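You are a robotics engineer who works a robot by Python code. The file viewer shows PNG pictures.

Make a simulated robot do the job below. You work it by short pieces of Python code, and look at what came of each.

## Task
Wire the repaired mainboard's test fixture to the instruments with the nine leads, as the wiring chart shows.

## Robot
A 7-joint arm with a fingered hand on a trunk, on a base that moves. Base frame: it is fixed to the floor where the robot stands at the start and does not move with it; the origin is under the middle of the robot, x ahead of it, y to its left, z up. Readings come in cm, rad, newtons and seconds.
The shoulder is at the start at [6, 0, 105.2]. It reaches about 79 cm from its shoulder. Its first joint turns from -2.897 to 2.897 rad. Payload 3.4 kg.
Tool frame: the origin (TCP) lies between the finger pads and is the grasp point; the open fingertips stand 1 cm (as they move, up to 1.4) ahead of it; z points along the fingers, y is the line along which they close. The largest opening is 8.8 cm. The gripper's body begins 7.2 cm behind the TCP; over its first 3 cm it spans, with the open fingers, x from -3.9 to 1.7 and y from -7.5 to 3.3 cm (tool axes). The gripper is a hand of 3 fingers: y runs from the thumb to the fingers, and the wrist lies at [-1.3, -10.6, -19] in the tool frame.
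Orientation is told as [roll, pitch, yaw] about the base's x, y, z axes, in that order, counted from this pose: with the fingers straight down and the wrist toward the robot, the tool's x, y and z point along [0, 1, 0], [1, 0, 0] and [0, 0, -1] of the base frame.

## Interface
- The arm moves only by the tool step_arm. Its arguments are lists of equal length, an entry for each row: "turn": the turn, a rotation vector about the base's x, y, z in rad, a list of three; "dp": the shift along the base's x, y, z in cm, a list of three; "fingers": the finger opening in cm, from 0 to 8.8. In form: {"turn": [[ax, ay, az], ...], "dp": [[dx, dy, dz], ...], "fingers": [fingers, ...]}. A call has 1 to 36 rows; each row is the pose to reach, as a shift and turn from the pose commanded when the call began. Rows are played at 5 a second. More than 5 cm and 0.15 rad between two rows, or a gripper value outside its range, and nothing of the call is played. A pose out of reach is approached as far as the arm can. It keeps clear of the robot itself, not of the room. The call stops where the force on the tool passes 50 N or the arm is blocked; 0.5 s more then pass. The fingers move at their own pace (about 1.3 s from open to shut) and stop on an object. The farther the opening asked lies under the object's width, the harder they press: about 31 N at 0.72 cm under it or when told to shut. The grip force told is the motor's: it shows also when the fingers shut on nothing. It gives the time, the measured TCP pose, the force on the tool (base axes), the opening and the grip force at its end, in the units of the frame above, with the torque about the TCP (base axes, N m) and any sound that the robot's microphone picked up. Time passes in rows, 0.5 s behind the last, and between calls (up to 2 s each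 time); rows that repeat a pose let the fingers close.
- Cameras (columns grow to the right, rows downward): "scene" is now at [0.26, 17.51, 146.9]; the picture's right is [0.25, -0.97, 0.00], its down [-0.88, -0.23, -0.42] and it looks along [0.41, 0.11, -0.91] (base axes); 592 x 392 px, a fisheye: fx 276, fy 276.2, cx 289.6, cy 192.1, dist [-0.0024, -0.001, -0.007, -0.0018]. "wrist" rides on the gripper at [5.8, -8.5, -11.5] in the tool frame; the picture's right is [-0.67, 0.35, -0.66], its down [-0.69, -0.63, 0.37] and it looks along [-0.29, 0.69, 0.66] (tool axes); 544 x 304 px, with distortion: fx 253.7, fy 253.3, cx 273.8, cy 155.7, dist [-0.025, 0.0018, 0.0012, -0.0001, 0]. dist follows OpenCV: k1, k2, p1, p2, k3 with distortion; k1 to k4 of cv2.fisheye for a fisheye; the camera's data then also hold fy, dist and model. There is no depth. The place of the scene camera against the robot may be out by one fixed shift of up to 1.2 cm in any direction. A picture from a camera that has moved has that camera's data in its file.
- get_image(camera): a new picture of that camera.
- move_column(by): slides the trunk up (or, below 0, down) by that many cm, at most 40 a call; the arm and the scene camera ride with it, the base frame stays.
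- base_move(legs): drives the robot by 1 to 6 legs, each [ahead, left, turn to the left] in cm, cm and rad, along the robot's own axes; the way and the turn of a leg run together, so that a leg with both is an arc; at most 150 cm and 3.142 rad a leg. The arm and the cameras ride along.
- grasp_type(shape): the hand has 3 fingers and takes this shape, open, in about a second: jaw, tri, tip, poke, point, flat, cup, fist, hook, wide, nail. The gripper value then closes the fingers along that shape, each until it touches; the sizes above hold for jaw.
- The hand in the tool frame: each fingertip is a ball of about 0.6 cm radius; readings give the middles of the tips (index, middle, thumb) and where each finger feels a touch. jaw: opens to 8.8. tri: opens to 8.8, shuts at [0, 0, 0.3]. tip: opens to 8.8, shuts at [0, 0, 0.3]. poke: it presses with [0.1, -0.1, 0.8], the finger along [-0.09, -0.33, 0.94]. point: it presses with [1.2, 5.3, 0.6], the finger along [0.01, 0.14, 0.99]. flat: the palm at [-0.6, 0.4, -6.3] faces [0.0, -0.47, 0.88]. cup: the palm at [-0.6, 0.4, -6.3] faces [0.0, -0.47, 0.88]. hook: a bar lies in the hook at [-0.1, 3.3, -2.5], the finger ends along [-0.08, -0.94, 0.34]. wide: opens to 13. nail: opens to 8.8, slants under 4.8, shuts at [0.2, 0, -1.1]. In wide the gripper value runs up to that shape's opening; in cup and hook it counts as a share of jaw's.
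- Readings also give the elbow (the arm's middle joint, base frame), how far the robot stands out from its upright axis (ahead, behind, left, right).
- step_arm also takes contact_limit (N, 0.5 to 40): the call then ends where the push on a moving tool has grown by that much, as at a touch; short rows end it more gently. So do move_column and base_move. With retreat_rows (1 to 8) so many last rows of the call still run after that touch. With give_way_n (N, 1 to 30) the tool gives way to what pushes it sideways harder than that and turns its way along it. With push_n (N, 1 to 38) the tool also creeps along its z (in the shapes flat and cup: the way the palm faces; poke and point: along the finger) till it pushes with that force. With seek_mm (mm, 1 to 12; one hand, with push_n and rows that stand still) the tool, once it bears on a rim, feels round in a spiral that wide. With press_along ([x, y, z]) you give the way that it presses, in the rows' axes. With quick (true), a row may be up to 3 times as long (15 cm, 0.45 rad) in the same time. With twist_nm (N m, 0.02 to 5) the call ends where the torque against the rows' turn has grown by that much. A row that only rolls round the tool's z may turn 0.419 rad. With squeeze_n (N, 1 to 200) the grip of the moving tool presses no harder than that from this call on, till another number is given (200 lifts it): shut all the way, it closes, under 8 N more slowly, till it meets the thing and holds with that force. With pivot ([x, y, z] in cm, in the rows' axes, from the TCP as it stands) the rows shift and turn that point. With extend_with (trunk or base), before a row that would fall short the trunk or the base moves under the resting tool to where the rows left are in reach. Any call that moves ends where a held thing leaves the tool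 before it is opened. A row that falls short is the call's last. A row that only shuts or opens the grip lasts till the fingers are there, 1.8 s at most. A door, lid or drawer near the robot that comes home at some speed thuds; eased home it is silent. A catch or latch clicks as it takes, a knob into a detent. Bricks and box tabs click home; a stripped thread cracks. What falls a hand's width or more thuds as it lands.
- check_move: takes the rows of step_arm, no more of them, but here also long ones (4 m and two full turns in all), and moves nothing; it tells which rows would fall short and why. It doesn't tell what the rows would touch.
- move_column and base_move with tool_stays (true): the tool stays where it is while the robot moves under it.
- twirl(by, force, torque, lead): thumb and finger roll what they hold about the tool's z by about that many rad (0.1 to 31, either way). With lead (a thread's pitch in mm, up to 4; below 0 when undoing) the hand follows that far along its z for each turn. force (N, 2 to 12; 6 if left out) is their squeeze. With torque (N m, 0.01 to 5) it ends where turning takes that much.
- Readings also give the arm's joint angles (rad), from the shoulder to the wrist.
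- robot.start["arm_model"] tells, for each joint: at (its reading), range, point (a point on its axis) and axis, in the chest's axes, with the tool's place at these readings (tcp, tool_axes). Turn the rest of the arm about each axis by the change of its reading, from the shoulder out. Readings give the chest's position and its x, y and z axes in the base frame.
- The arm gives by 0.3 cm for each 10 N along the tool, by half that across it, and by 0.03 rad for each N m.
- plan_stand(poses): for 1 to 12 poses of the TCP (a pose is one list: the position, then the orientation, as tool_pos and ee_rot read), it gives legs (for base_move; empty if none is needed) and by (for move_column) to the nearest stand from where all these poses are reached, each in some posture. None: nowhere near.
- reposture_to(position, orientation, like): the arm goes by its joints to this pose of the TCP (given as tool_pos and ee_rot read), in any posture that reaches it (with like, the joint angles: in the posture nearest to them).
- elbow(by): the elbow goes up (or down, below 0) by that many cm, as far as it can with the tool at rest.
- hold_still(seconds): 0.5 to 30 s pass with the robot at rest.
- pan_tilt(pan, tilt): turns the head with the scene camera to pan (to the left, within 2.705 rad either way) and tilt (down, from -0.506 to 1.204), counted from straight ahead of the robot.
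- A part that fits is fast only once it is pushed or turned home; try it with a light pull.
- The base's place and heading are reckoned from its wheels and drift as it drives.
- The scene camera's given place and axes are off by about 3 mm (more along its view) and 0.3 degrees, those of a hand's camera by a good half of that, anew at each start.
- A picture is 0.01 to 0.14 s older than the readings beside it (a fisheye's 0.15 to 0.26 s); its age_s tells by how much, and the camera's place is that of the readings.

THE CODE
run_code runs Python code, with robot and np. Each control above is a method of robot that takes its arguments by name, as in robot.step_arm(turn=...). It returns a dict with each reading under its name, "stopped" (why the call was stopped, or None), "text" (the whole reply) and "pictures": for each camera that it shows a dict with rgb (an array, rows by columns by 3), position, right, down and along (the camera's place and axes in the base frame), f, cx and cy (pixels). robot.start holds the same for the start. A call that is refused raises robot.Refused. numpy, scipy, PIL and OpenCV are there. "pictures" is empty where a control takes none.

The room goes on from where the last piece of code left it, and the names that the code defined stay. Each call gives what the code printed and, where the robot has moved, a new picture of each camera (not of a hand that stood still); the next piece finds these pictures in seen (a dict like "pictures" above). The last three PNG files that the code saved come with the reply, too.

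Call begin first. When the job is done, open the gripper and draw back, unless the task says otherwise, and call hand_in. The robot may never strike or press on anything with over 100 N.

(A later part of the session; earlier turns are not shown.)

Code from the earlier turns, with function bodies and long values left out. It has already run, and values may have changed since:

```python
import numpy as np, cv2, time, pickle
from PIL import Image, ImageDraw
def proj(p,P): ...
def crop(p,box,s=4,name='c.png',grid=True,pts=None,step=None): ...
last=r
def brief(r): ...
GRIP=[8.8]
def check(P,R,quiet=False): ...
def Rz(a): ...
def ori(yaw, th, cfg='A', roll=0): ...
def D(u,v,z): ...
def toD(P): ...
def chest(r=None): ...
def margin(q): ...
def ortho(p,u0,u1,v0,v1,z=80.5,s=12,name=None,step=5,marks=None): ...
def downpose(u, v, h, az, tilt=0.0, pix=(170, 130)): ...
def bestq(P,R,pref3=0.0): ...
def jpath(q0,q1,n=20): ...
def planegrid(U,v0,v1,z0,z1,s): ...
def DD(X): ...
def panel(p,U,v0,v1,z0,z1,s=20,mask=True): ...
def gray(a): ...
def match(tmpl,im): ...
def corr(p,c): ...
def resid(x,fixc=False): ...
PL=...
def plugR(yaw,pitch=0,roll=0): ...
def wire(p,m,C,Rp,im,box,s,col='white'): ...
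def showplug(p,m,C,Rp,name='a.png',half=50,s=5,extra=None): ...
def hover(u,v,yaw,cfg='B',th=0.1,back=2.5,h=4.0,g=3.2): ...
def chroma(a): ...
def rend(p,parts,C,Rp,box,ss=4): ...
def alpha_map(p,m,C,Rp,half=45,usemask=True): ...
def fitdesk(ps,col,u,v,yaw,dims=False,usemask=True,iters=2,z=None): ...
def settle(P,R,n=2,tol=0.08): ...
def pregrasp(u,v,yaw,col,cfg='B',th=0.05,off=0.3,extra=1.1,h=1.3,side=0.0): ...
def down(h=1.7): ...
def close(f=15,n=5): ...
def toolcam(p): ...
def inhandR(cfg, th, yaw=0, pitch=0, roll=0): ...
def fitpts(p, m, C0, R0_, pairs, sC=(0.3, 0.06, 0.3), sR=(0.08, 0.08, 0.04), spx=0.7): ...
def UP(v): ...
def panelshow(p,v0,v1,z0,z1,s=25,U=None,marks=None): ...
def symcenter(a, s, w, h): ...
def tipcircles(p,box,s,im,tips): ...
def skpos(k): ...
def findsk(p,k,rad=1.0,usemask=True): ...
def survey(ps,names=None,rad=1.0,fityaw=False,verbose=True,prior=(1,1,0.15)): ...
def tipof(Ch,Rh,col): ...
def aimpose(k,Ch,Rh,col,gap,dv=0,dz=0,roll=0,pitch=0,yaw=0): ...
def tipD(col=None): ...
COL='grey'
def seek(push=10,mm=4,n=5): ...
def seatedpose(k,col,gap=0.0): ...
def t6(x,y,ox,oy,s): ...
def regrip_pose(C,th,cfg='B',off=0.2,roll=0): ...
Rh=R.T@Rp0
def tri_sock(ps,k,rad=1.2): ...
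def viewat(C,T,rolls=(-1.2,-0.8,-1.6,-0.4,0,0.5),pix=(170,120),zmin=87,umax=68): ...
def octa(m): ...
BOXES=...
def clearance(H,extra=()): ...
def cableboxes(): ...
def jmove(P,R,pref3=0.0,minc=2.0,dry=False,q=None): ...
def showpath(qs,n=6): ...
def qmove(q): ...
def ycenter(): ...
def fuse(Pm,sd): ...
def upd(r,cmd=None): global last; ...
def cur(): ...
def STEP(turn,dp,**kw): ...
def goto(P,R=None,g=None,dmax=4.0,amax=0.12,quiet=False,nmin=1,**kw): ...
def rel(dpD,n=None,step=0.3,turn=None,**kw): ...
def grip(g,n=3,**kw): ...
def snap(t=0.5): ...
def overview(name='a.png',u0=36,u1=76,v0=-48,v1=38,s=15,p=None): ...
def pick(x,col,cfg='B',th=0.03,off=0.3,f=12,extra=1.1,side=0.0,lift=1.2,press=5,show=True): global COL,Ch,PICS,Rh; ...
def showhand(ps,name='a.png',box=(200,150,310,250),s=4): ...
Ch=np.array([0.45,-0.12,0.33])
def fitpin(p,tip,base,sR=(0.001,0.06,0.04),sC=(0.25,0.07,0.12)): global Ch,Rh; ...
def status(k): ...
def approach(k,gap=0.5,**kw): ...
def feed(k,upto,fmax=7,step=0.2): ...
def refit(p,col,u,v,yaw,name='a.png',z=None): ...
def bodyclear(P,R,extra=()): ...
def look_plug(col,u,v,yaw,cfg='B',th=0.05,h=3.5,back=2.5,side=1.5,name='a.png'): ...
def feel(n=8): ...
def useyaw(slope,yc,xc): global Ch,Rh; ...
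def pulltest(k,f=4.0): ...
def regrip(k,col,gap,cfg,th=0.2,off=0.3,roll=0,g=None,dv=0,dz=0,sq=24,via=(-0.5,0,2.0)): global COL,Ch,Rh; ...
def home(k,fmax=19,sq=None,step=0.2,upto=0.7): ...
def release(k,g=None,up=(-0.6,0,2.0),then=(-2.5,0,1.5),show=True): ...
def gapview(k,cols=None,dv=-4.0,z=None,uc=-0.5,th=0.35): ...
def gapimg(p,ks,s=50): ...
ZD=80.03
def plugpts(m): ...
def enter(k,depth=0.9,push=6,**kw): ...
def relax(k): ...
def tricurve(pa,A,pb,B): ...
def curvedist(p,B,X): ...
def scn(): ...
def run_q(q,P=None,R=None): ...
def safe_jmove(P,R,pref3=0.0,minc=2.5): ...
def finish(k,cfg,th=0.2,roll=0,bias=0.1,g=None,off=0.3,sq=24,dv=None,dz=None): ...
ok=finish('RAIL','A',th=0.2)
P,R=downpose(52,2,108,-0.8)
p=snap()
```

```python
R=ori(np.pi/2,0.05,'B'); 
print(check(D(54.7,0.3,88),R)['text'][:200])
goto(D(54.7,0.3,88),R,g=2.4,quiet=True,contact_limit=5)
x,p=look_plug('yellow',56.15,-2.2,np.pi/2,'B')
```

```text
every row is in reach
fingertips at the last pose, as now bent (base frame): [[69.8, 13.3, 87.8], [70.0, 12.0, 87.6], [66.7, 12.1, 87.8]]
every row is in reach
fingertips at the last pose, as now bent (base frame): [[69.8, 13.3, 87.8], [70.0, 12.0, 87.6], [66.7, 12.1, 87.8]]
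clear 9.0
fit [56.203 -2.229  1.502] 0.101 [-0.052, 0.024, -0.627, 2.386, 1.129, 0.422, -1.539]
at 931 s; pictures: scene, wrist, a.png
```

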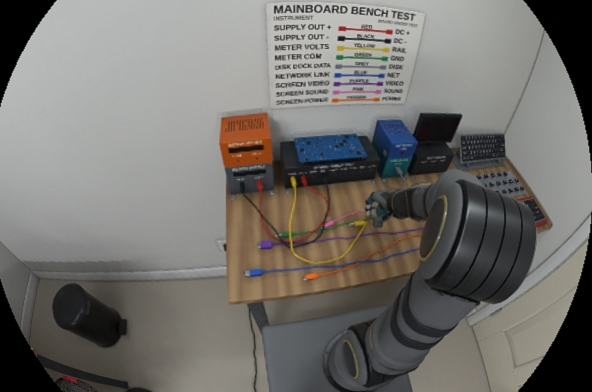

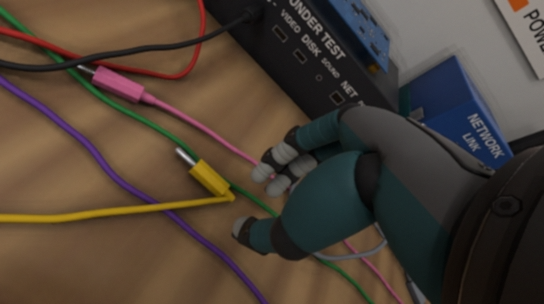

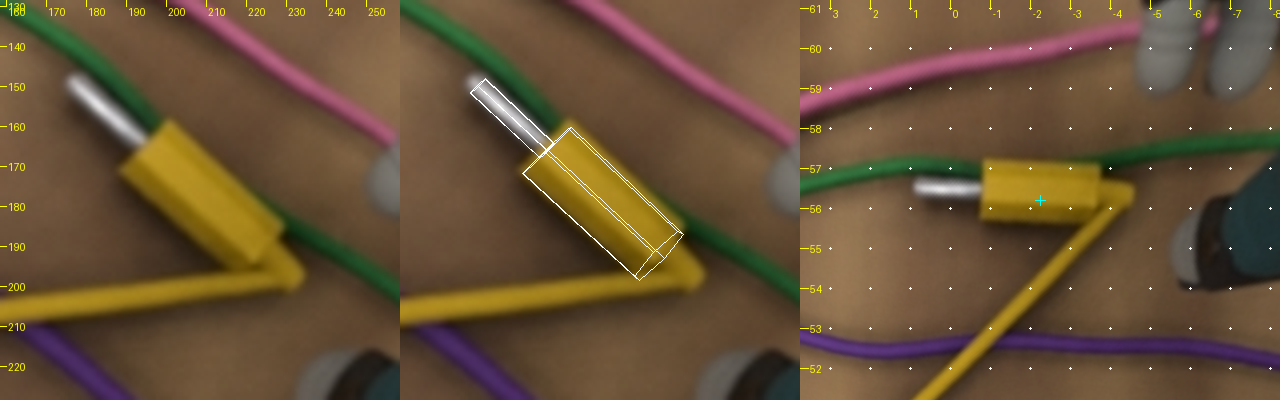

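```python
R=ori(np.pi/2,0.03,'B')
goto(D(54.9,3.0,84),R,g=0.2,quiet=True,contact_limit=4)
goto(D(54.9,3.0,81.8),R,quiet=True,contact_limit=3); p0=snap()
r=rel([0,0,-1.2],step=0.12,contact_limit=2); brief(r); z0=cur()[0][2]; print(z0,r['fingertips'])
p1=snap()
Image.fromarray(np.hstack([np.array(crop(q,(170,120,330,280),3,None)) for q in (p0,p1)])).save('a.png')
```

```text
t 939.2 pos [68.12, 15.06, 81.01] rot [0.029, 0.003, 0.149] F [0.8, 0.0, 0.5] T [0.01, 0.0, 0.01] w 0.2 gf 0.0 stop stopped in row 8: the force on the tool changed by as much as was asked; the commanded pose now lies on the row's line, as far along as the tool got
    joint angles: [-0.23, 0.037, -0.513, 2.534, 1.784, 0.209, -1.991]
    joints allow a turn about the tool's z of: [0.0, -3.84]
    stopped in row 8: the force on the tool changed by as much as was asked; the commanded pose now lies on the row's line, as far along as the tool got
81.01 [[0.73, 0.64, 0.4], [-0.73, 0.7, 0.28], [-0.04, -0.84, 0.28]]
at 940 s; pictures: scene, wrist, a.png
```

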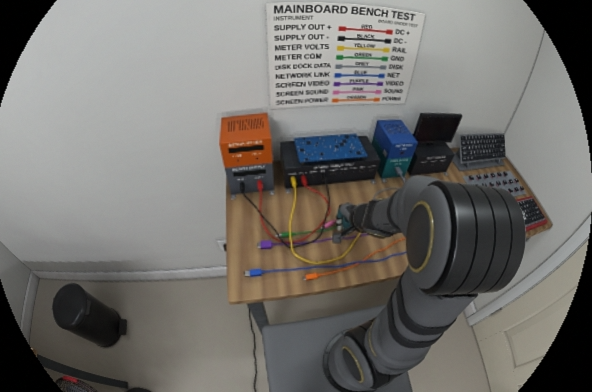

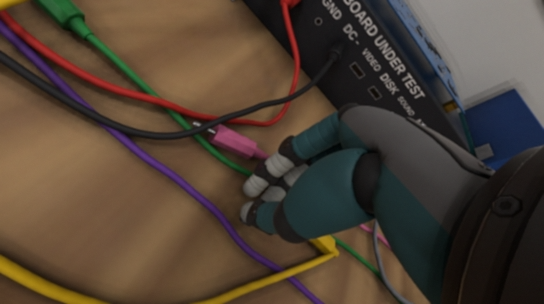

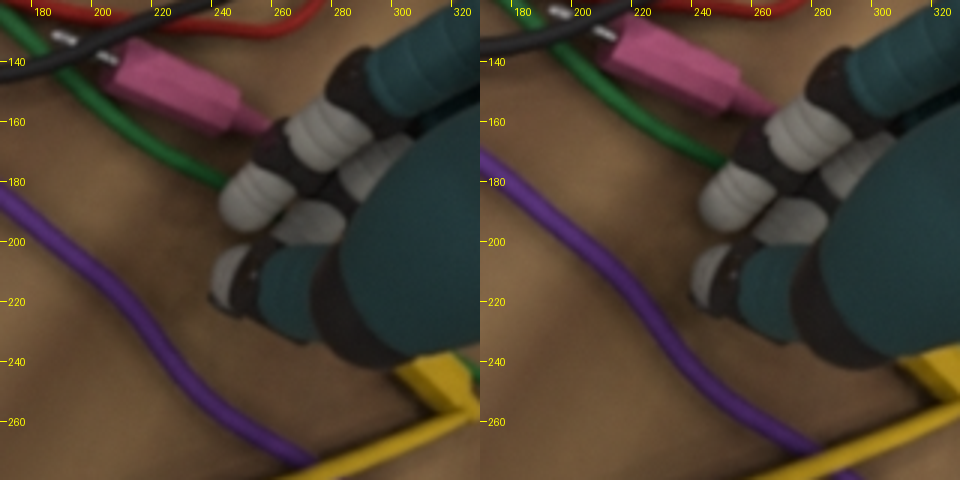

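```python
goto(D(54.9,3.0,81.07),R,quiet=True)
goto(D(56.45,3.0,81.07),R,dmax=0.3,quiet=True,contact_limit=4); grip(2.2,4); brief(last); print(last['fingertips'])
p1=snap()
goto(D(56.4,1.0,81.07),R,dmax=0.3,quiet=True,contact_limit=4);  brief(last)
p2=snap()
Image.fromarray(np.hstack([np.array(crop(q,(190,120,370,300),3,None)) for q in (p1,p2)])).save('a.png')
```

```text
t 943.4 pos [69.52, 15.51, 81.21] rot [0.036, -0.007, 0.148] F [0.1, -0.3, 0.5] T [-0.01, 0.03, 0.03] w 2.14 gf 0.1 stop None
    mean force: [0.08, 0.35, 0.07]
    joint angles: [-0.234, 0.084, -0.501, 2.482, 1.782, 0.227, -1.957]
    joints allow a turn about the tool's z of: [0.0, -3.665]
[[0.72, 1.62, 0.28], [-0.66, 1.71, 0.36], [0.01, -1.82, 0.27]]
t 945.9 pos [69.83, 13.39, 81.12] rot [0.03, -0.001, 0.147] F [0.0, 0.1, -0.2] T [0.02, 0.01, 0.01] w 2.14 gf 0.0 stop None
    joint angles: [-0.188, 0.105, -0.532, 2.461, 1.669, 0.272, -1.901]
    joints allow a turn about the tool's z of: [0.175, -3.665]
at 946 s; pictures: scene, wrist, a.png
```

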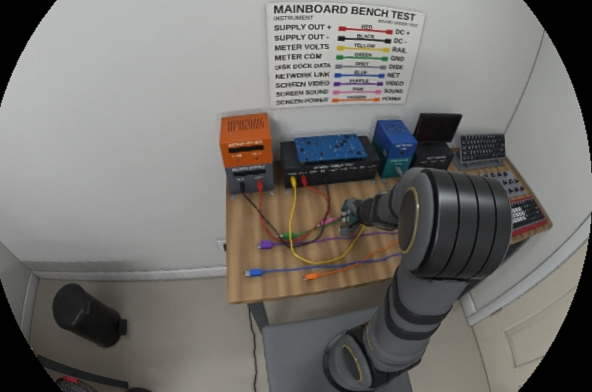

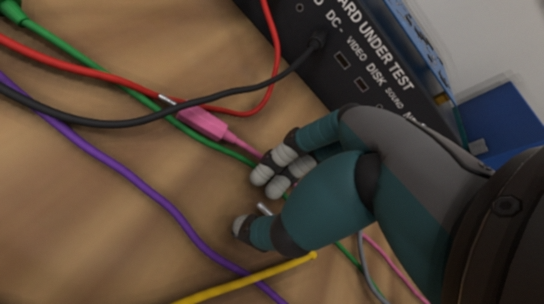

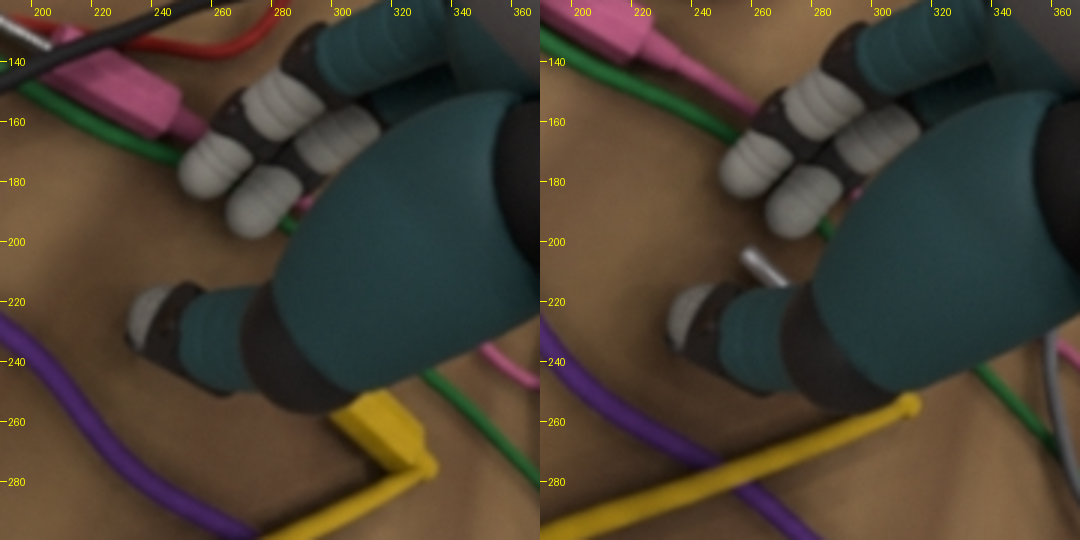

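```python
goto(D(56.45,-2.3,81.05),R,dmax=0.3,quiet=True,contact_limit=4);  brief(last)
p2=snap()
x=refit(p2,'yellow',56.3,-2.2,1.55); print(toD(cur()[0]))
```

```text
t 949.3 pos [70.54, 10.08, 81.14] rot [0.03, -0.001, 0.147] F [-0.3, 0.4, -0.1] T [0.02, 0.0, 0.01] w 2.15 gf 0.0 stop None
    joint angles: [-0.12, 0.166, -0.581, 2.396, 1.562, 0.365, -1.864]
    joints allow a turn about the tool's z of: [0.349, -3.491]
fit [55.994 -2.333  1.403] 0.029 [-0.119, 0.169, -0.579, 2.395, 1.571, 0.367, -1.871]
[56.597 -2.34  81.087]
at 950 s; pictures: scene, wrist, a.png
```

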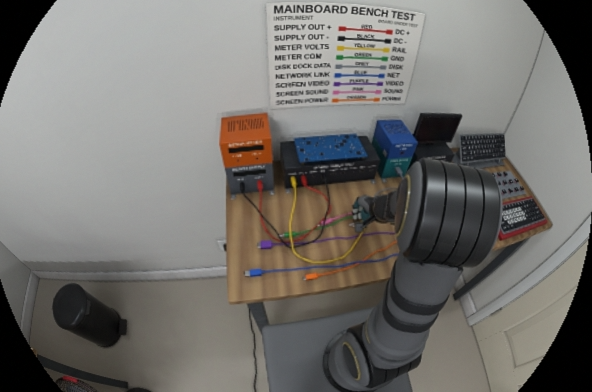

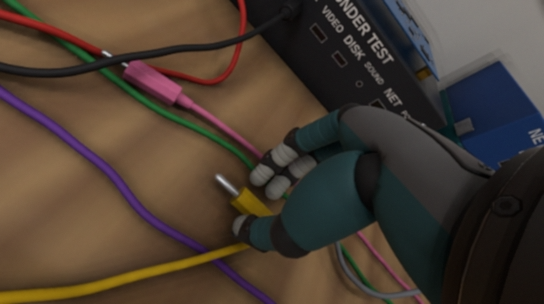

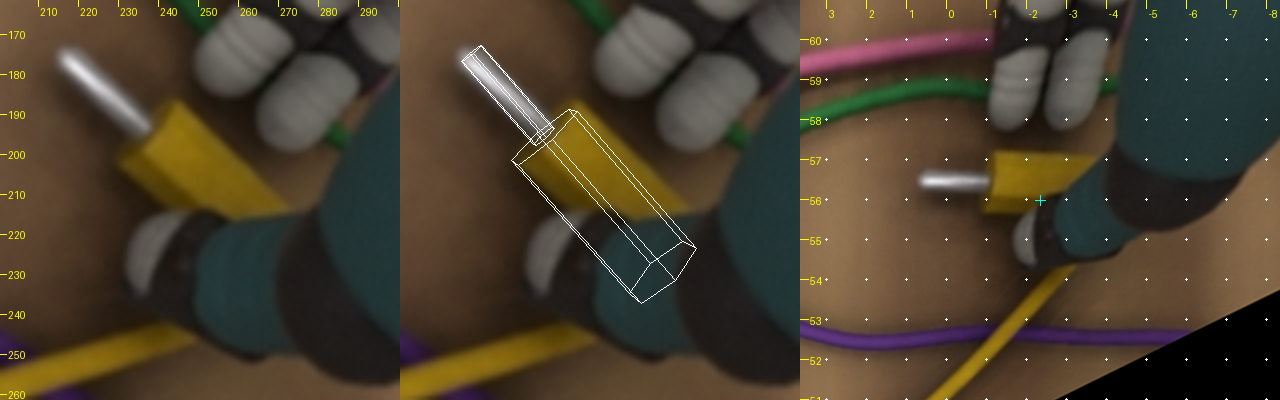

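```python
def shutlift(x,col,f=12,lift=1.2,press=5):
    global Ch,Rh,COL,PICS
    COL=col; pa=snap()
    if press: r=grip(GRIP[0],4,push_n=press,press_along=[0,0,-1]); print('pressed z',r['tool_pos'][2],r.get('mean force'),r.get('touch'))
    r=grip(0.0,5,squeeze_n=f); print('shut w',r['gripper_width'],r['gripper_force'],r.get('mean force'),r.get('touch'),r['fingertips'])
    pb=snap(); P,R=cur()
    Ch=R.T@(D(x[0],x[1],ZD+PL[col]['H']/2)-P); Rh=R.T@plugR(x[2]); print('by desk fit',Ch)
    r=rel([0,0,lift],step=0.4); pc=snap(); print('lifted w',last['gripper_width'],last['gripper_force'],last.get('touch'),last['fingertips'],r['stopped'])
    Ch[1]=ycenter(); PICS=[pa,pb,pc]; showhand(PICS); return pc
rel([-0.2,-0.3,0],n=2)
pc=shutlift([56.3,-2.4,np.pi/2],'yellow')
```

```text
pressed z 81.03 [-0.67, -0.36, 5.78] [None, [-1.15, 1.52, 0.94], [0.29, -2.06, 1.05]]
shut w 0.55 12.3 [-2.24, -0.24, 7.07] [[0.7, 0.37, 0.35], [-0.68, 0.24, 0.23], [0.07, -1.18, 0.59]] [[0.67, 0.74, 0.35], [-0.61, 0.71, 0.28], [-0.05, -1.38, 0.33]]
by desk fit [0.094 0.03  0.392]
lifted w 0.56 11.9 [[0.68, 0.38, 0.3], [-0.69, 0.23, 0.23], [0.05, -0.97, 0.22]] [[0.67, 0.74, 0.35], [-0.61, 0.71, 0.28], [0.02, -1.34, 0.31]] None
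at 956 s; pictures: scene, wrist, a.png
```

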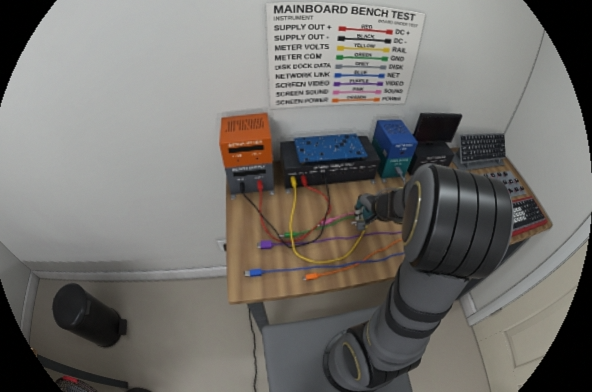

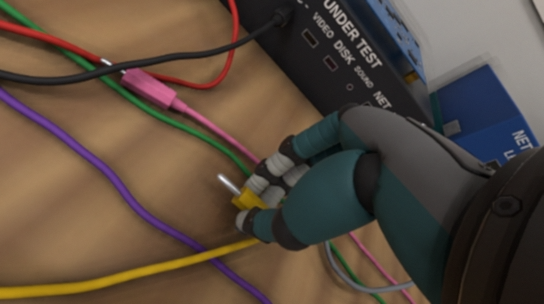

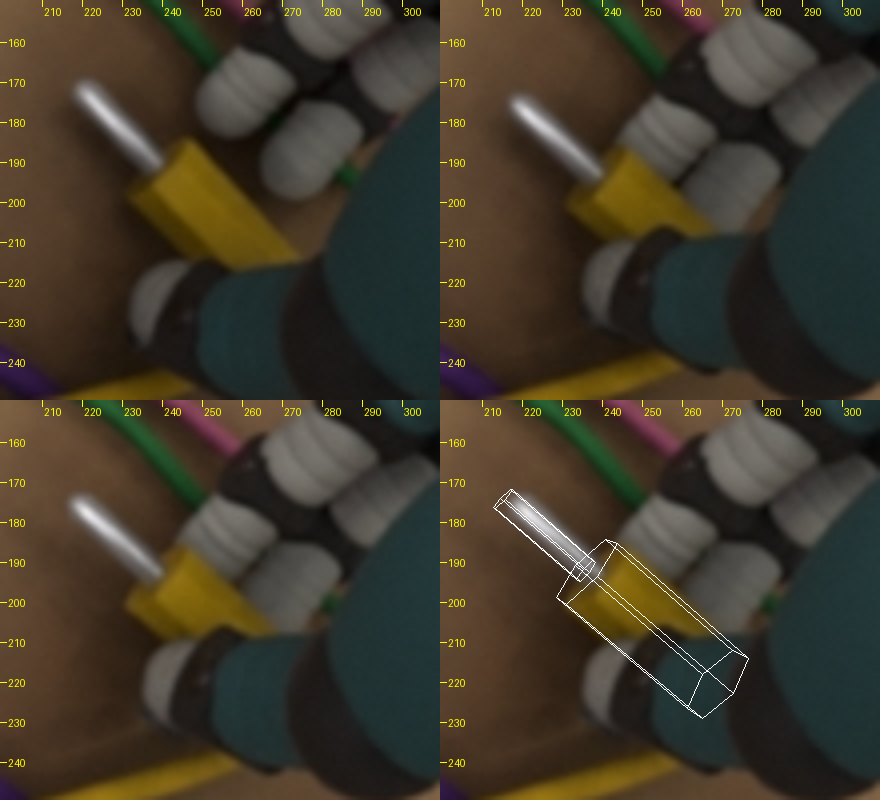

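```python
fitpin(pc,(217.3,174.0),(239.5,193.3))
print(BOXES)
for roll in (-0.3,0,0.3,0.6,0.9,1.2):
    P,R=aimpose('VOLTS',Ch,Rh,COL,-0.9,roll=roll); q=bestq(P,R)
    print(roll,round(bodyclear(P,R),1),None if q is None else np.round(q,2),None if q is None else round(margin(q),2))
```

```text
shift [-0.116  0.009 -0.091] turn deg [ 0.    -0.132 -0.55 ] res [ 0.7  0.6 -0.9 -0.5]
Ch [-0.022 -0.311  0.3  ] tip [ 2.937 -0.285  0.382]
[((39.5, -95, 60), (90, 33.5, 82)), ((72, 19, 80), (90, 32.4, 99.6)), ((71.8, -13.2, 80), (90, 16, 91.5)), ((71.6, -24.3, 80), (90, -15, 94.7)), ((71.4, -42.3, 80), (90, -25.8, 88.7)), ((75.8, -42.8, 80), (90, -25.5, 102)), ((82, -120, 0), (120, 120, 250)), ((39.5, -95, 80), (90, -46.5, 86)), ((68, -95, 80), (90, -46.5, 95))]
-0.3 0.1 [-0.65  1.13 -0.24  0.5  -0.65  1.95  1.95] 0.06
0 0.8 [-0.58  0.88 -0.18  0.81 -0.45  1.73  2.01] 0.28
0.3 1.2 [-0.47  0.71 -0.13  1.02 -0.25  1.52  1.97] 0.48
0.6 2.7 [-0.32  0.59 -0.08  1.18 -0.    1.35  1.84] 0.66
0.9 3.1 [-0.18  0.54 -0.05  1.32  0.29  1.23  1.64] 0.78
1.2 0.7 [-0.04  0.56 -0.01  1.41  0.61  1.2   1.38] 0.81
at 956 s; pictures: none, as the robot has not moved
```

```python
rel([-1,1,8],step=1.5,contact_limit=4)
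P,R=aimpose('VOLTS',Ch,Rh,COL,5,roll=0.6)
Pm=D(54,8,96); Rm=ori(0.8,0.03,'B',0.3)
print(check(Pm,Rm,True)['text'][:60])
goto(Pm,Rm,dmax=2,amax=0.1); p=snap()
print(check(P,R,True)['text'][:60])
goto(P,R,dmax=2,amax=0.1); p=snap(); print(last['touch'],last['gripper_width'])
crop(p,(120,80,300,240),5,'a.png',pts=[proj(p,DD(skpos('VOLTS')))[0],proj(p,DD(skpos('COM')))[0],proj(toolcam(p),tipof(Ch,Rh,COL))[0]])
```

```text
every row is in reach
fingertips at the last pose, as now be
at [54.    8.03 95.89] q [0.293, -0.216, 0.328, 2.119, -0.19, 0.981, 0.902] F [-0.5  0.1 -0.1] w 0.42
every row is in reach
fingertips at the last pose, as now be
at [64.18 22.37 93.51] q [0.063, 0.393, 0.463, 1.524, -0.232, 1.265, 2.03] F [ 0.3 -0.   0.5] w 0.42
[[0.79, 0.28, 0.43], [-0.71, 0.29, 0.27], [-0.04, -1.0, 0.29]] 0.42
at 966 s; pictures: scene, wrist, a.png
```

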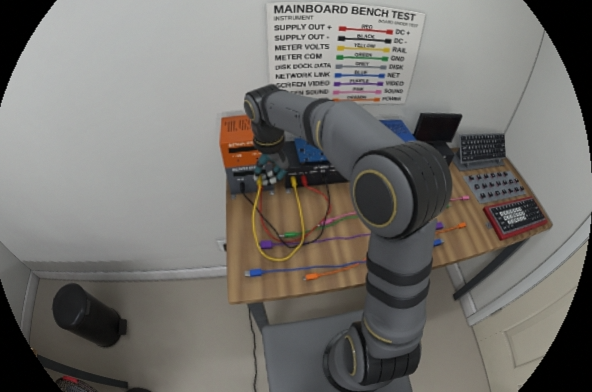

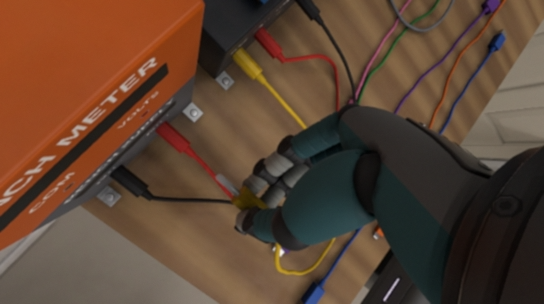

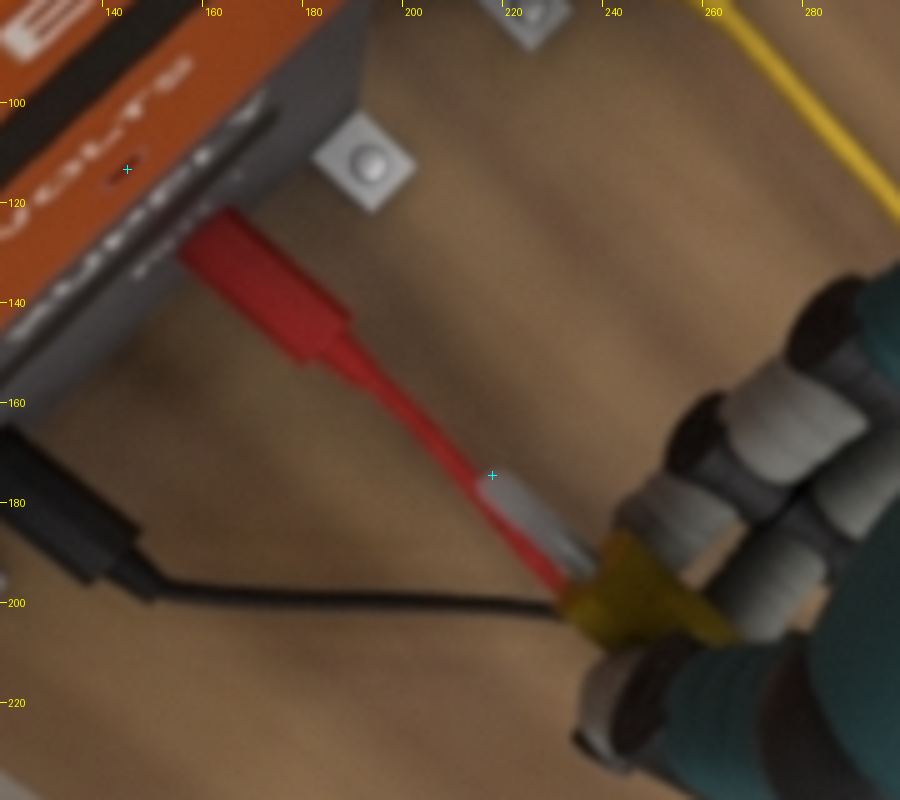

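```python
t=enter('VOLTS',roll=0.6); p=snap()
crop(p,(160,120,310,250),5,'a.png',pts=[proj(p,DD(skpos('VOLTS')))[0]])
```

```text
in,left,up [-0.46 -0.09  0.  ] F [-0.4  0.4 -0.4] T [ 0.01 -0.05  0.01] w 0.45 touch [[0.77, 0.29, 0.4], [-0.65, 0.39, 0.25], [0.05, -0.99, 0.28]]  
  in,left,up [-0.23 -0.09  0.03] F [ 0.1 -1.   0. ] T [ 0.01 -0.02  0.02] w 0.45 touch [[0.79, 0.3, 0.4], [-0.64, 0.28, 0.36], [0.0, -1.05, 0.32]]  
  in,left,up [-0.02 -0.07  0.08] F [-0.7 -0.7  0.2] T [0.01 0.01 0.01] w 0.31 touch [[0.83, 0.35, 0.35], [-0.68, 0.13, 0.35], [0.13, -1.1, 0.38]]  
  in,left,up [ 0.18 -0.1   0.1 ] F [-0.8 -0.3  0.2] T [ 0.02 -0.    0.01] w 0.3 touch [[0.8, 0.27, 0.42], [-0.77, 0.21, 0.27], [-0.01, -1.03, 0.23]]  
  in,left,up [ 0.39 -0.14  0.12] F [-0.9 -0.3  0.2] T [-0.02  0.01  0.  ] w 0.26 touch [[0.81, 0.3, 0.44], [-0.62, 0.28, 0.27], [-0.03, -0.98, 0.29]]  
  in,left,up [ 0.55 -0.14  0.05] F [-3.3 -0.9  0.5] T [-0.02  0.03  0.01] w 0.27 touch [[0.84, 0.31, 0.39], [-0.52, 0.27, 0.22], [0.12, -0.99, 0.31]]  
  in,left,up [ 0.81 -0.14  0.1 ] F [-4.9 -0.7 -1.1] T [0.03 0.03 0.  ] w 0.27 touch [[0.75, 0.31, 0.43], [-0.58, 0.3, 0.39], [0.07, -1.05, 0.35]]
at 978 s; pictures: scene, wrist, a.png
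```

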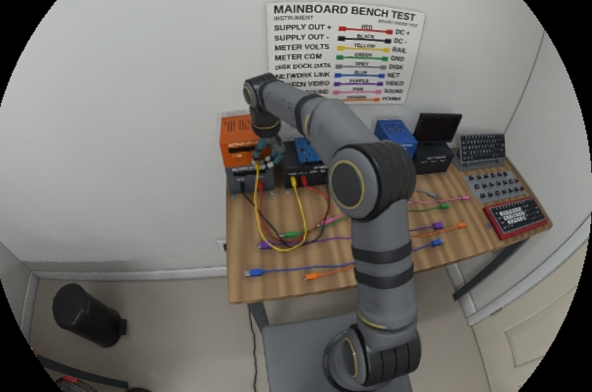

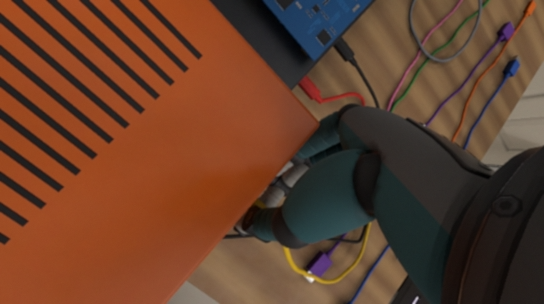

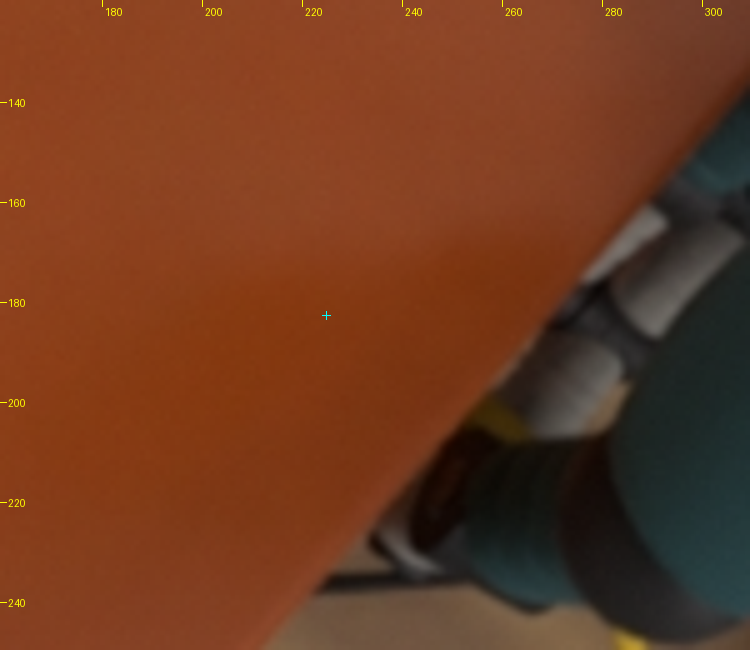

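```python
def wiggle(k,d=0.25):
    relax(k); out=[]
    for dd in ([0,d,0],[0,-2*d,0],[0,d,0]):
        rel(dd,n=2); r=upd(robot.hold_still(seconds=0.5)); t,F=status(k); out.append(F[1])
    return out[1]-out[0]
print(wiggle('VOLTS'))
for th in (0.1,0.2,0.3,0.4):
  for roll in (0.3,0.6):
    P,R=regrip_pose(seatedpose('VOLTS','yellow')[0],th,'B',0.3,roll); print(th,roll,round(bodyclear(P,R),1),check(P,R,True)['text'][:22])
```

```text
in,left,up [ 0.67 -0.14  0.12] F [-1.9 -1.4 -1. ] T [0.01 0.03 0.  ] w 0.27 touch [[0.81, 0.33, 0.42], [-0.61, 0.22, 0.32], [0.02, -0.97, 0.26]]  
  in,left,up [0.67 0.04 0.17] F [-1.1 -2.4 -1.3] T [-0.02  0.02 -0.04] w 0.25 touch [[0.85, 0.48, 0.38], [-0.52, 0.24, 0.32], [0.06, -1.01, 0.34]]  
  in,left,up [ 0.57 -0.33  0.03] F [ 0.3  0.9 -0.7] T [0.   0.01 0.02] w 0.4 touch [[0.77, 0.28, 0.38], [-0.66, 0.29, 0.3], [-0.03, -1.03, 0.28]]  
  in,left,up [ 0.62 -0.13  0.03] F [-1.3 -2.  -1.2] T [-0.01  0.04 -0.04] w 0.43 touch [[0.86, 0.39, 0.46], [-0.65, 0.25, 0.29], [0.04, -1.03, 0.3]]  
3.344812745601916
0.1 0.3 1.1 every row is in reach

0.1 0.6 2.6 every row is in reach

0.2 0.3 1.6 every row is in reach

0.2 0.6 2.9 every row is in reach

0.3 0.3 2.2 every row is in reach

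0.3 0.6 3.3 every row is in reach

0.4 0.3 2.9 every row is in reach

0.4 0.6 3.8 every row is in reach
at 983 s; pictures: scene, wrist
```

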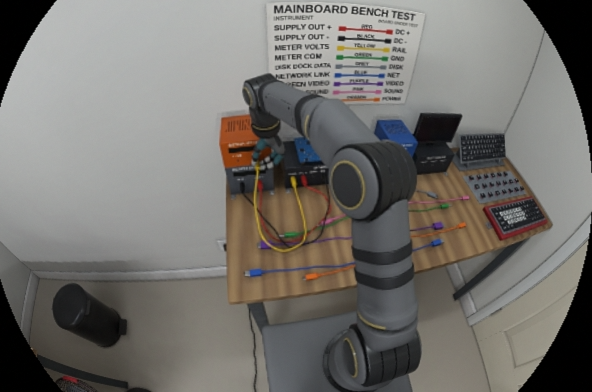

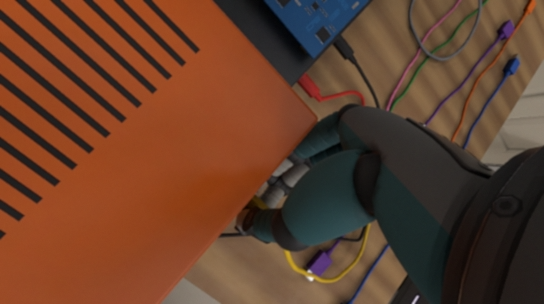

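```python
rel([0.2,-0.1,-0.06],n=2); status('VOLTS'); rel([0.2,0,0],n=2); status('VOLTS')
ok=finish('VOLTS','B',th=0.3,roll=0.6,dv=-0.1); p=snap()
showplug(p,PL[COL],*seatedpose('VOLTS',COL),half=45,s=6)
```

```text
in,left,up [ 0.69 -0.17 -0.02] F [-2.9  0.2  0.1] T [-0.01  0.02  0.02] w 0.27 touch [[0.75, 0.29, 0.43], [-0.59, 0.36, 0.27], [0.06, -0.94, 0.3]]  
  in,left,up [ 0.9  -0.15 -0.03] F [-2.1 -1.6 -0.2] T [0.01 0.04 0.  ] w 0.26 touch [[0.78, 0.3, 0.44], [-0.6, 0.29, 0.3], [-0.03, -1.06, 0.26]]  
  in,left,up [ 0.86 -0.14 -0.01] F [-0.5 -0.4  0.4] T [-0.02  0.01  0.  ] w 0.26 touch [[0.75, 0.25, 0.41], [-0.64, 0.3, 0.24], [-0.07, -1.02, 0.34]]  
  in,left,up [ 0.88 -0.14  0.01] F [-0.4  0.2  0.1] T [-0.02  0.01  0.01] w 1.75 touch None  
Ch [ 0.143 -0.008  0.344]
  in,left,up [ 0.76 -0.12  0.  ] F [ 1.1 -1.2  0.7] T [-0.02 -0.05 -0.01] w 0.43 touch [[0.66, 0.66, 0.48], [-0.93, 0.64, 0.31], [-0.01, -0.73, 0.31]]  
  in,left,up [ 0.89 -0.15 -0.03] F [-0.6 -1.   0.9] T [-0.02 -0.05  0.  ] w 0.4 touch [[0.76, 0.63, 0.57], [-0.87, 0.65, 0.31], [-0.09, -0.68, 0.2]]  
  in,left,up [ 0.9  -0.2  -0.02] F [-4.8 -1.8  0.5] T [ 0.01  0.01 -0.01] w 0.4 touch [[0.72, 0.51, 0.48], [-0.88, 0.63, 0.33], [-0.25, -0.67, 0.29]]  
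  in,left,up [ 1.01 -0.32  0.01] F [-5.1 -1.2  2.3] T [ 0.01  0.03 -0.03] w 0.4 touch [[0.72, 0.47, 0.58], [-0.86, 0.62, 0.33], [-0.17, -0.7, 0.34]]  
  in,left,up [ 1.07 -0.29 -0.08] F [-10.2  -0.9   0.1] T [-0.    0.04 -0.05] w 0.4 touch [[0.72, 0.51, 0.46], [-0.72, 0.58, 0.27], [-0.19, -0.67, 0.32]]  
  in,left,up [ 1.2  -0.35 -0.05] F [-13.8  -1.1  -0.4] T [ 0.03  0.12 -0.07] w 0.3 touch [[0.66, 0.53, 0.52], [-0.5, 0.54, 0.24], [-0.22, -0.62, 0.38]]  
  in,left,up [ 1.32 -0.35 -0.05] F [-14.5  -1.9   1. ] T [ 0.03  0.06 -0.03] w 0.31 touch [[0.65, 0.47, 0.46], [-0.48, 0.49, 0.38], [-0.07, -0.66, 0.32]]  
  in,left,up [ 1.37 -0.37 -0.06] F [-14.4  -1.7   2.4] T [ 0.03  0.04 -0.04] w 0.35 touch [[0.73, 0.54, 0.48], [-0.49, 0.41, 0.27], [-0.12, -0.8, 0.27]]  
  in,left,up [ 1.61 -0.32  0.02] F [-11.5   0.5   0.7] T [-0.04  0.05  0.02] w 0.37 touch [[0.66, 0.55, 0.56], [-0.62, 0.58, 0.32], [-0.09, -0.76, 0.31]] snap 
SNAP
at 998 s; pictures: scene, wrist, a.png
```

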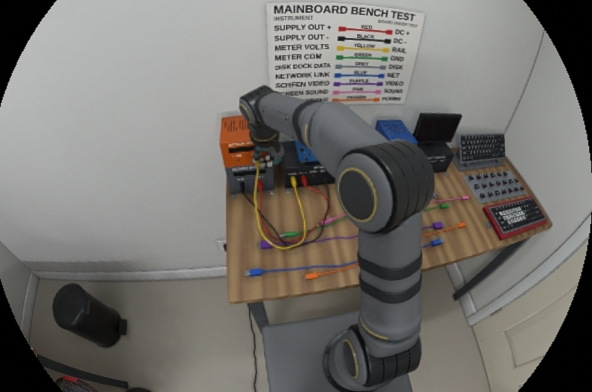

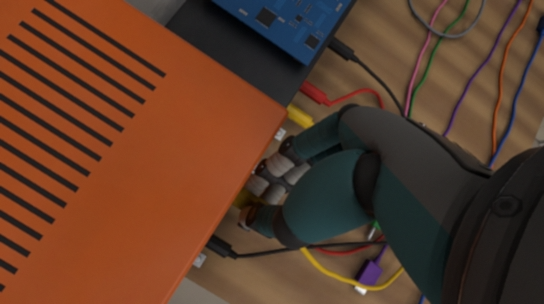

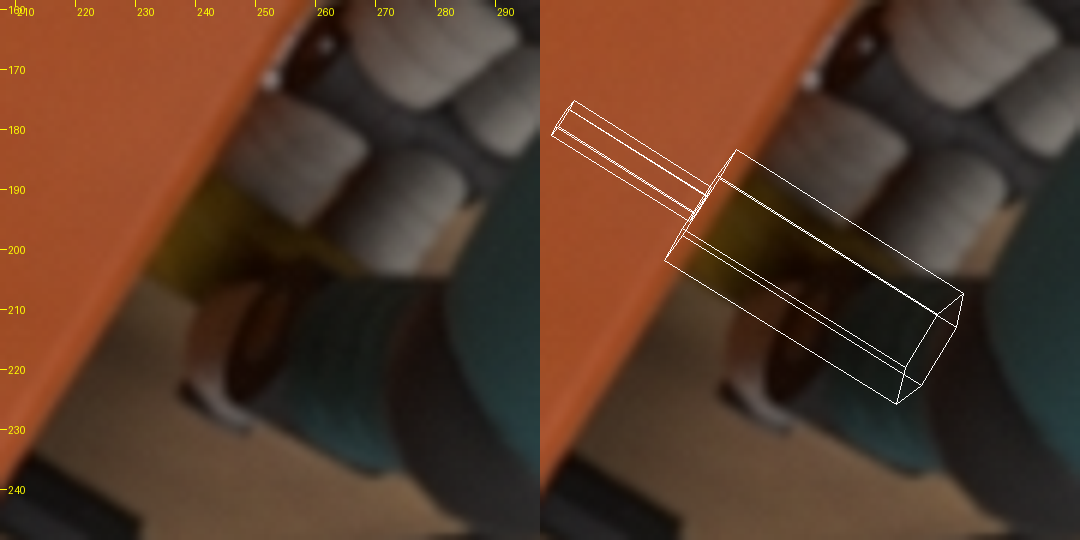

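```python
pulltest('VOLTS'); p=release('VOLTS',up=(-0.7,-1.1,1.6),then=(-2.5,-1,1.8))
rel([-5,-6,3],step=2,contact_limit=5)
P,R=downpose(56,12,112,-0.8)
safe_jmove(P,R); p=snap()
ortho(p,38,74,-22,34,z=80.5,s=20,name='b.png'); print(last['joint angles'])
```

```text
in,left,up [ 1.29 -0.29  0.01] F [6.5 0.2 3.1] T [ 0.02 -0.04  0.  ] w 0.25 touch [[0.95, 0.44, 0.53], [-1.0, 0.67, 0.28], [0.11, -0.71, 0.41]]  
  in,left,up [ 1.3  -0.26  0.05] F [-2.1 -0.3  0.1] T [-0.02 -0.01  0.  ] w 2.15 touch None  
  at [54.5 14.4 96.8] [0.035, -0.297, 0.049, 2.227, 0.206, 0.923, 1.487]
[0.035, -0.295, 0.049, 2.225, 0.206, 0.927, 1.489]
at 1017 s; pictures: scene, wrist, a.png, b.png
```

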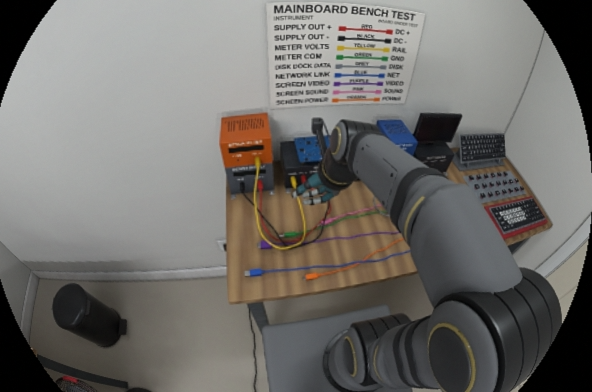

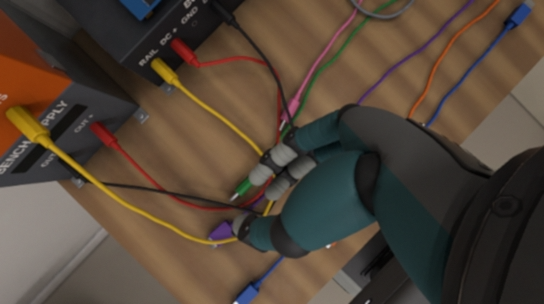

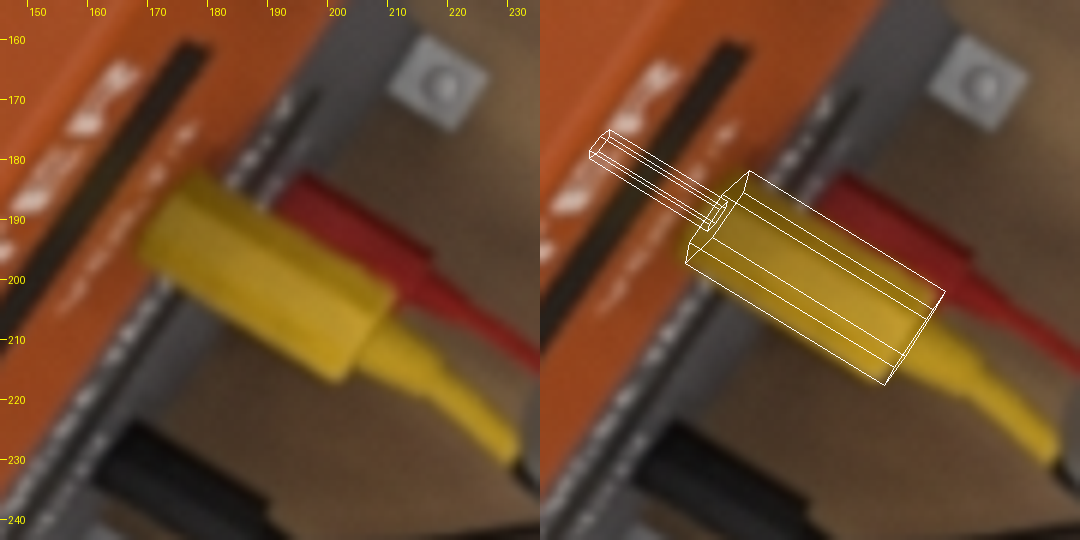

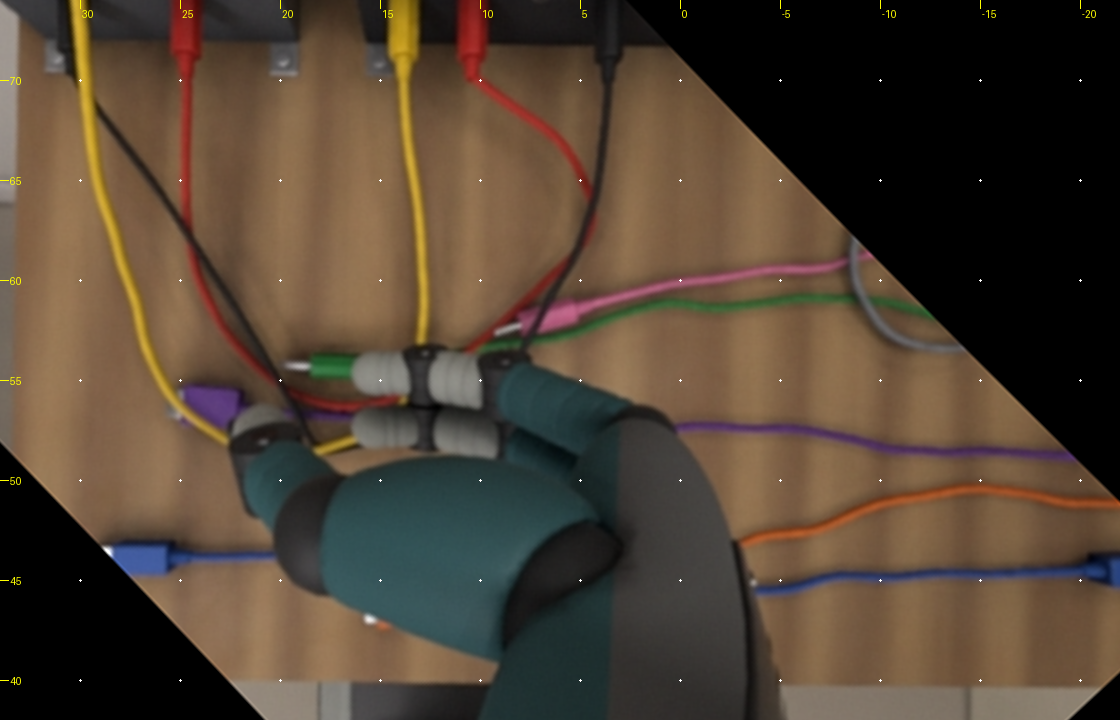

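```python
P,R=downpose(55,-24,110,-0.8)
safe_jmove(P,R); p=snap()
ortho(p,38,74,-52,4,z=80.5,s=20,name='b.png'); print(last['joint angles'],toD(chest()[0]))
for tgt in [(50,-48,86),(48,-48,88),(46,-46,88),(45,-50,88),(44,-48,92)]:
    for yaw in (-np.pi/2,-1.8):
        q=bestq(D(*tgt),ori(yaw,0.03,'A')); print(tgt,yaw,None if q is None else (np.round(q,2),round(margin(q),2)))
```

```text
at [ 53.6 -21.5  94.9] [0.894, 0.389, -0.079, 1.51, 0.38, 1.236, 0.485]
[0.894, 0.389, -0.079, 1.51, 0.38, 1.236, 0.485] [15.161  7.769 98.26 ]
(50, -48, 86) -1.5707963267948966 None
(50, -48, 86) -1.8 (array([ 1.28,  1.26,  0.21,  0.36,  0.36,  1.17, -1.12]), np.float64(0.33))
(48, -48, 88) -1.5707963267948966 None
(48, -48, 88) -1.8 (array([ 1.33,  1.16,  0.21,  0.49,  0.38,  1.17, -1.15]), np.float64(0.46))
(46, -46, 88) -1.5707963267948966 (array([ 1.38,  1.13,  0.23,  0.53,  0.42,  1.3 , -1.39]), np.float64(0.5))
(46, -46, 88) -1.8 (array([ 1.4 ,  0.94,  0.21,  0.88,  0.44,  1.02, -1.26]), np.float64(0.84))
(45, -50, 88) -1.5707963267948966 None
(45, -50, 88) -1.8 None
(44, -48, 92) -1.5707963267948966 None
(44, -48, 92) -1.8 (array([ 1.4 ,  1.05,  0.2 ,  0.55,  0.41,  1.24, -1.19]), np.float64(0.52))
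at 1020 s; pictures: scene, wrist, b.png
```

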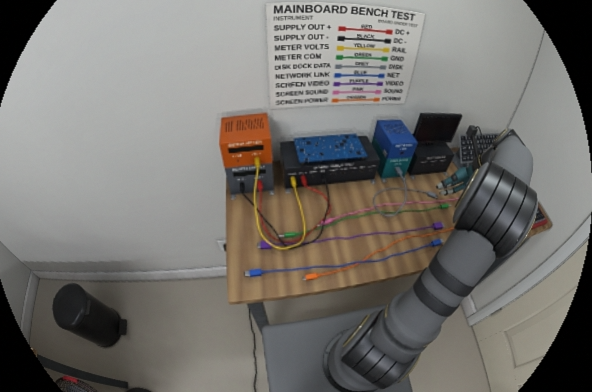

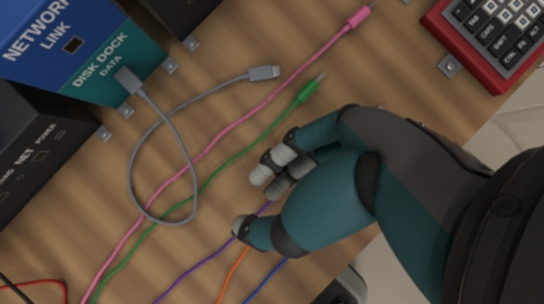

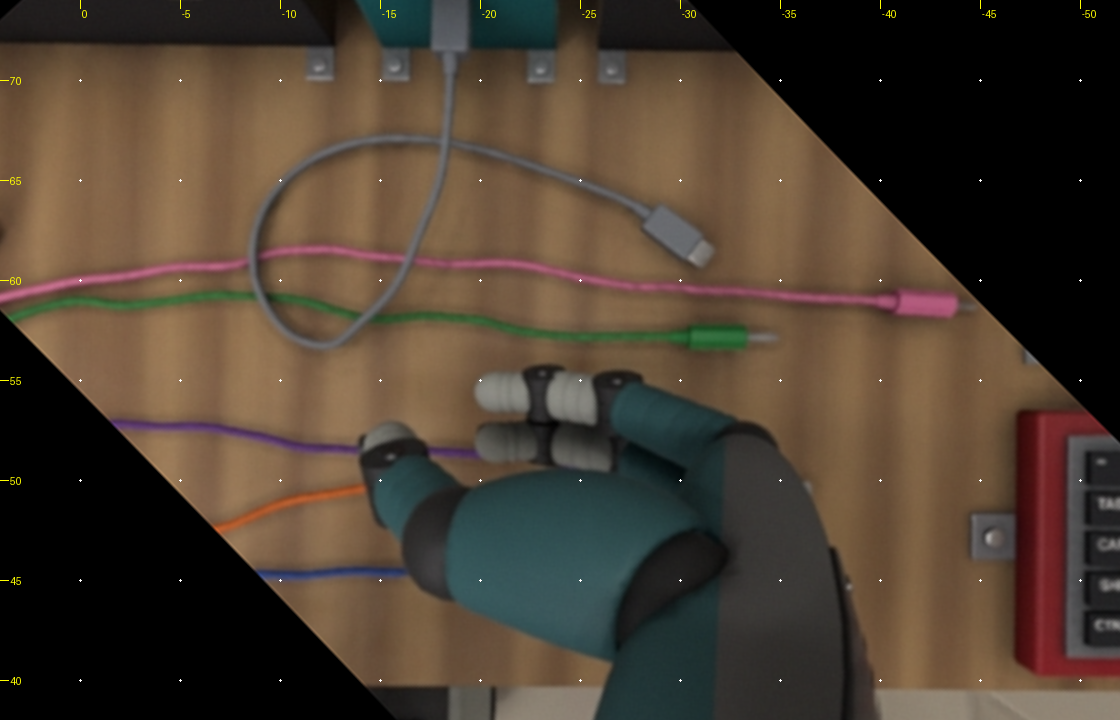

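```python
R=ori(-np.pi/2,0.05,'A'); P=D(55.7,-29.3,88)
print(check(P,R,True)['text'][:100])
goto(P,R,g=2.0,quiet=True,contact_limit=5)
x,p=look_plug('green',57.1,-31.8,-np.pi/2,'A',back=0)
```

```text
every row is in reach
fingertips at the last pose, as now bent (base frame): [[75.1, -15.7, 87.6], [
clear 9.1
fit [ 57.036 -31.853  -1.626] 0.01 [1.283, 0.672, 0.347, 1.482, 0.501, 0.7, -1.401]
at 1028 s; pictures: scene, wrist, a.png
```

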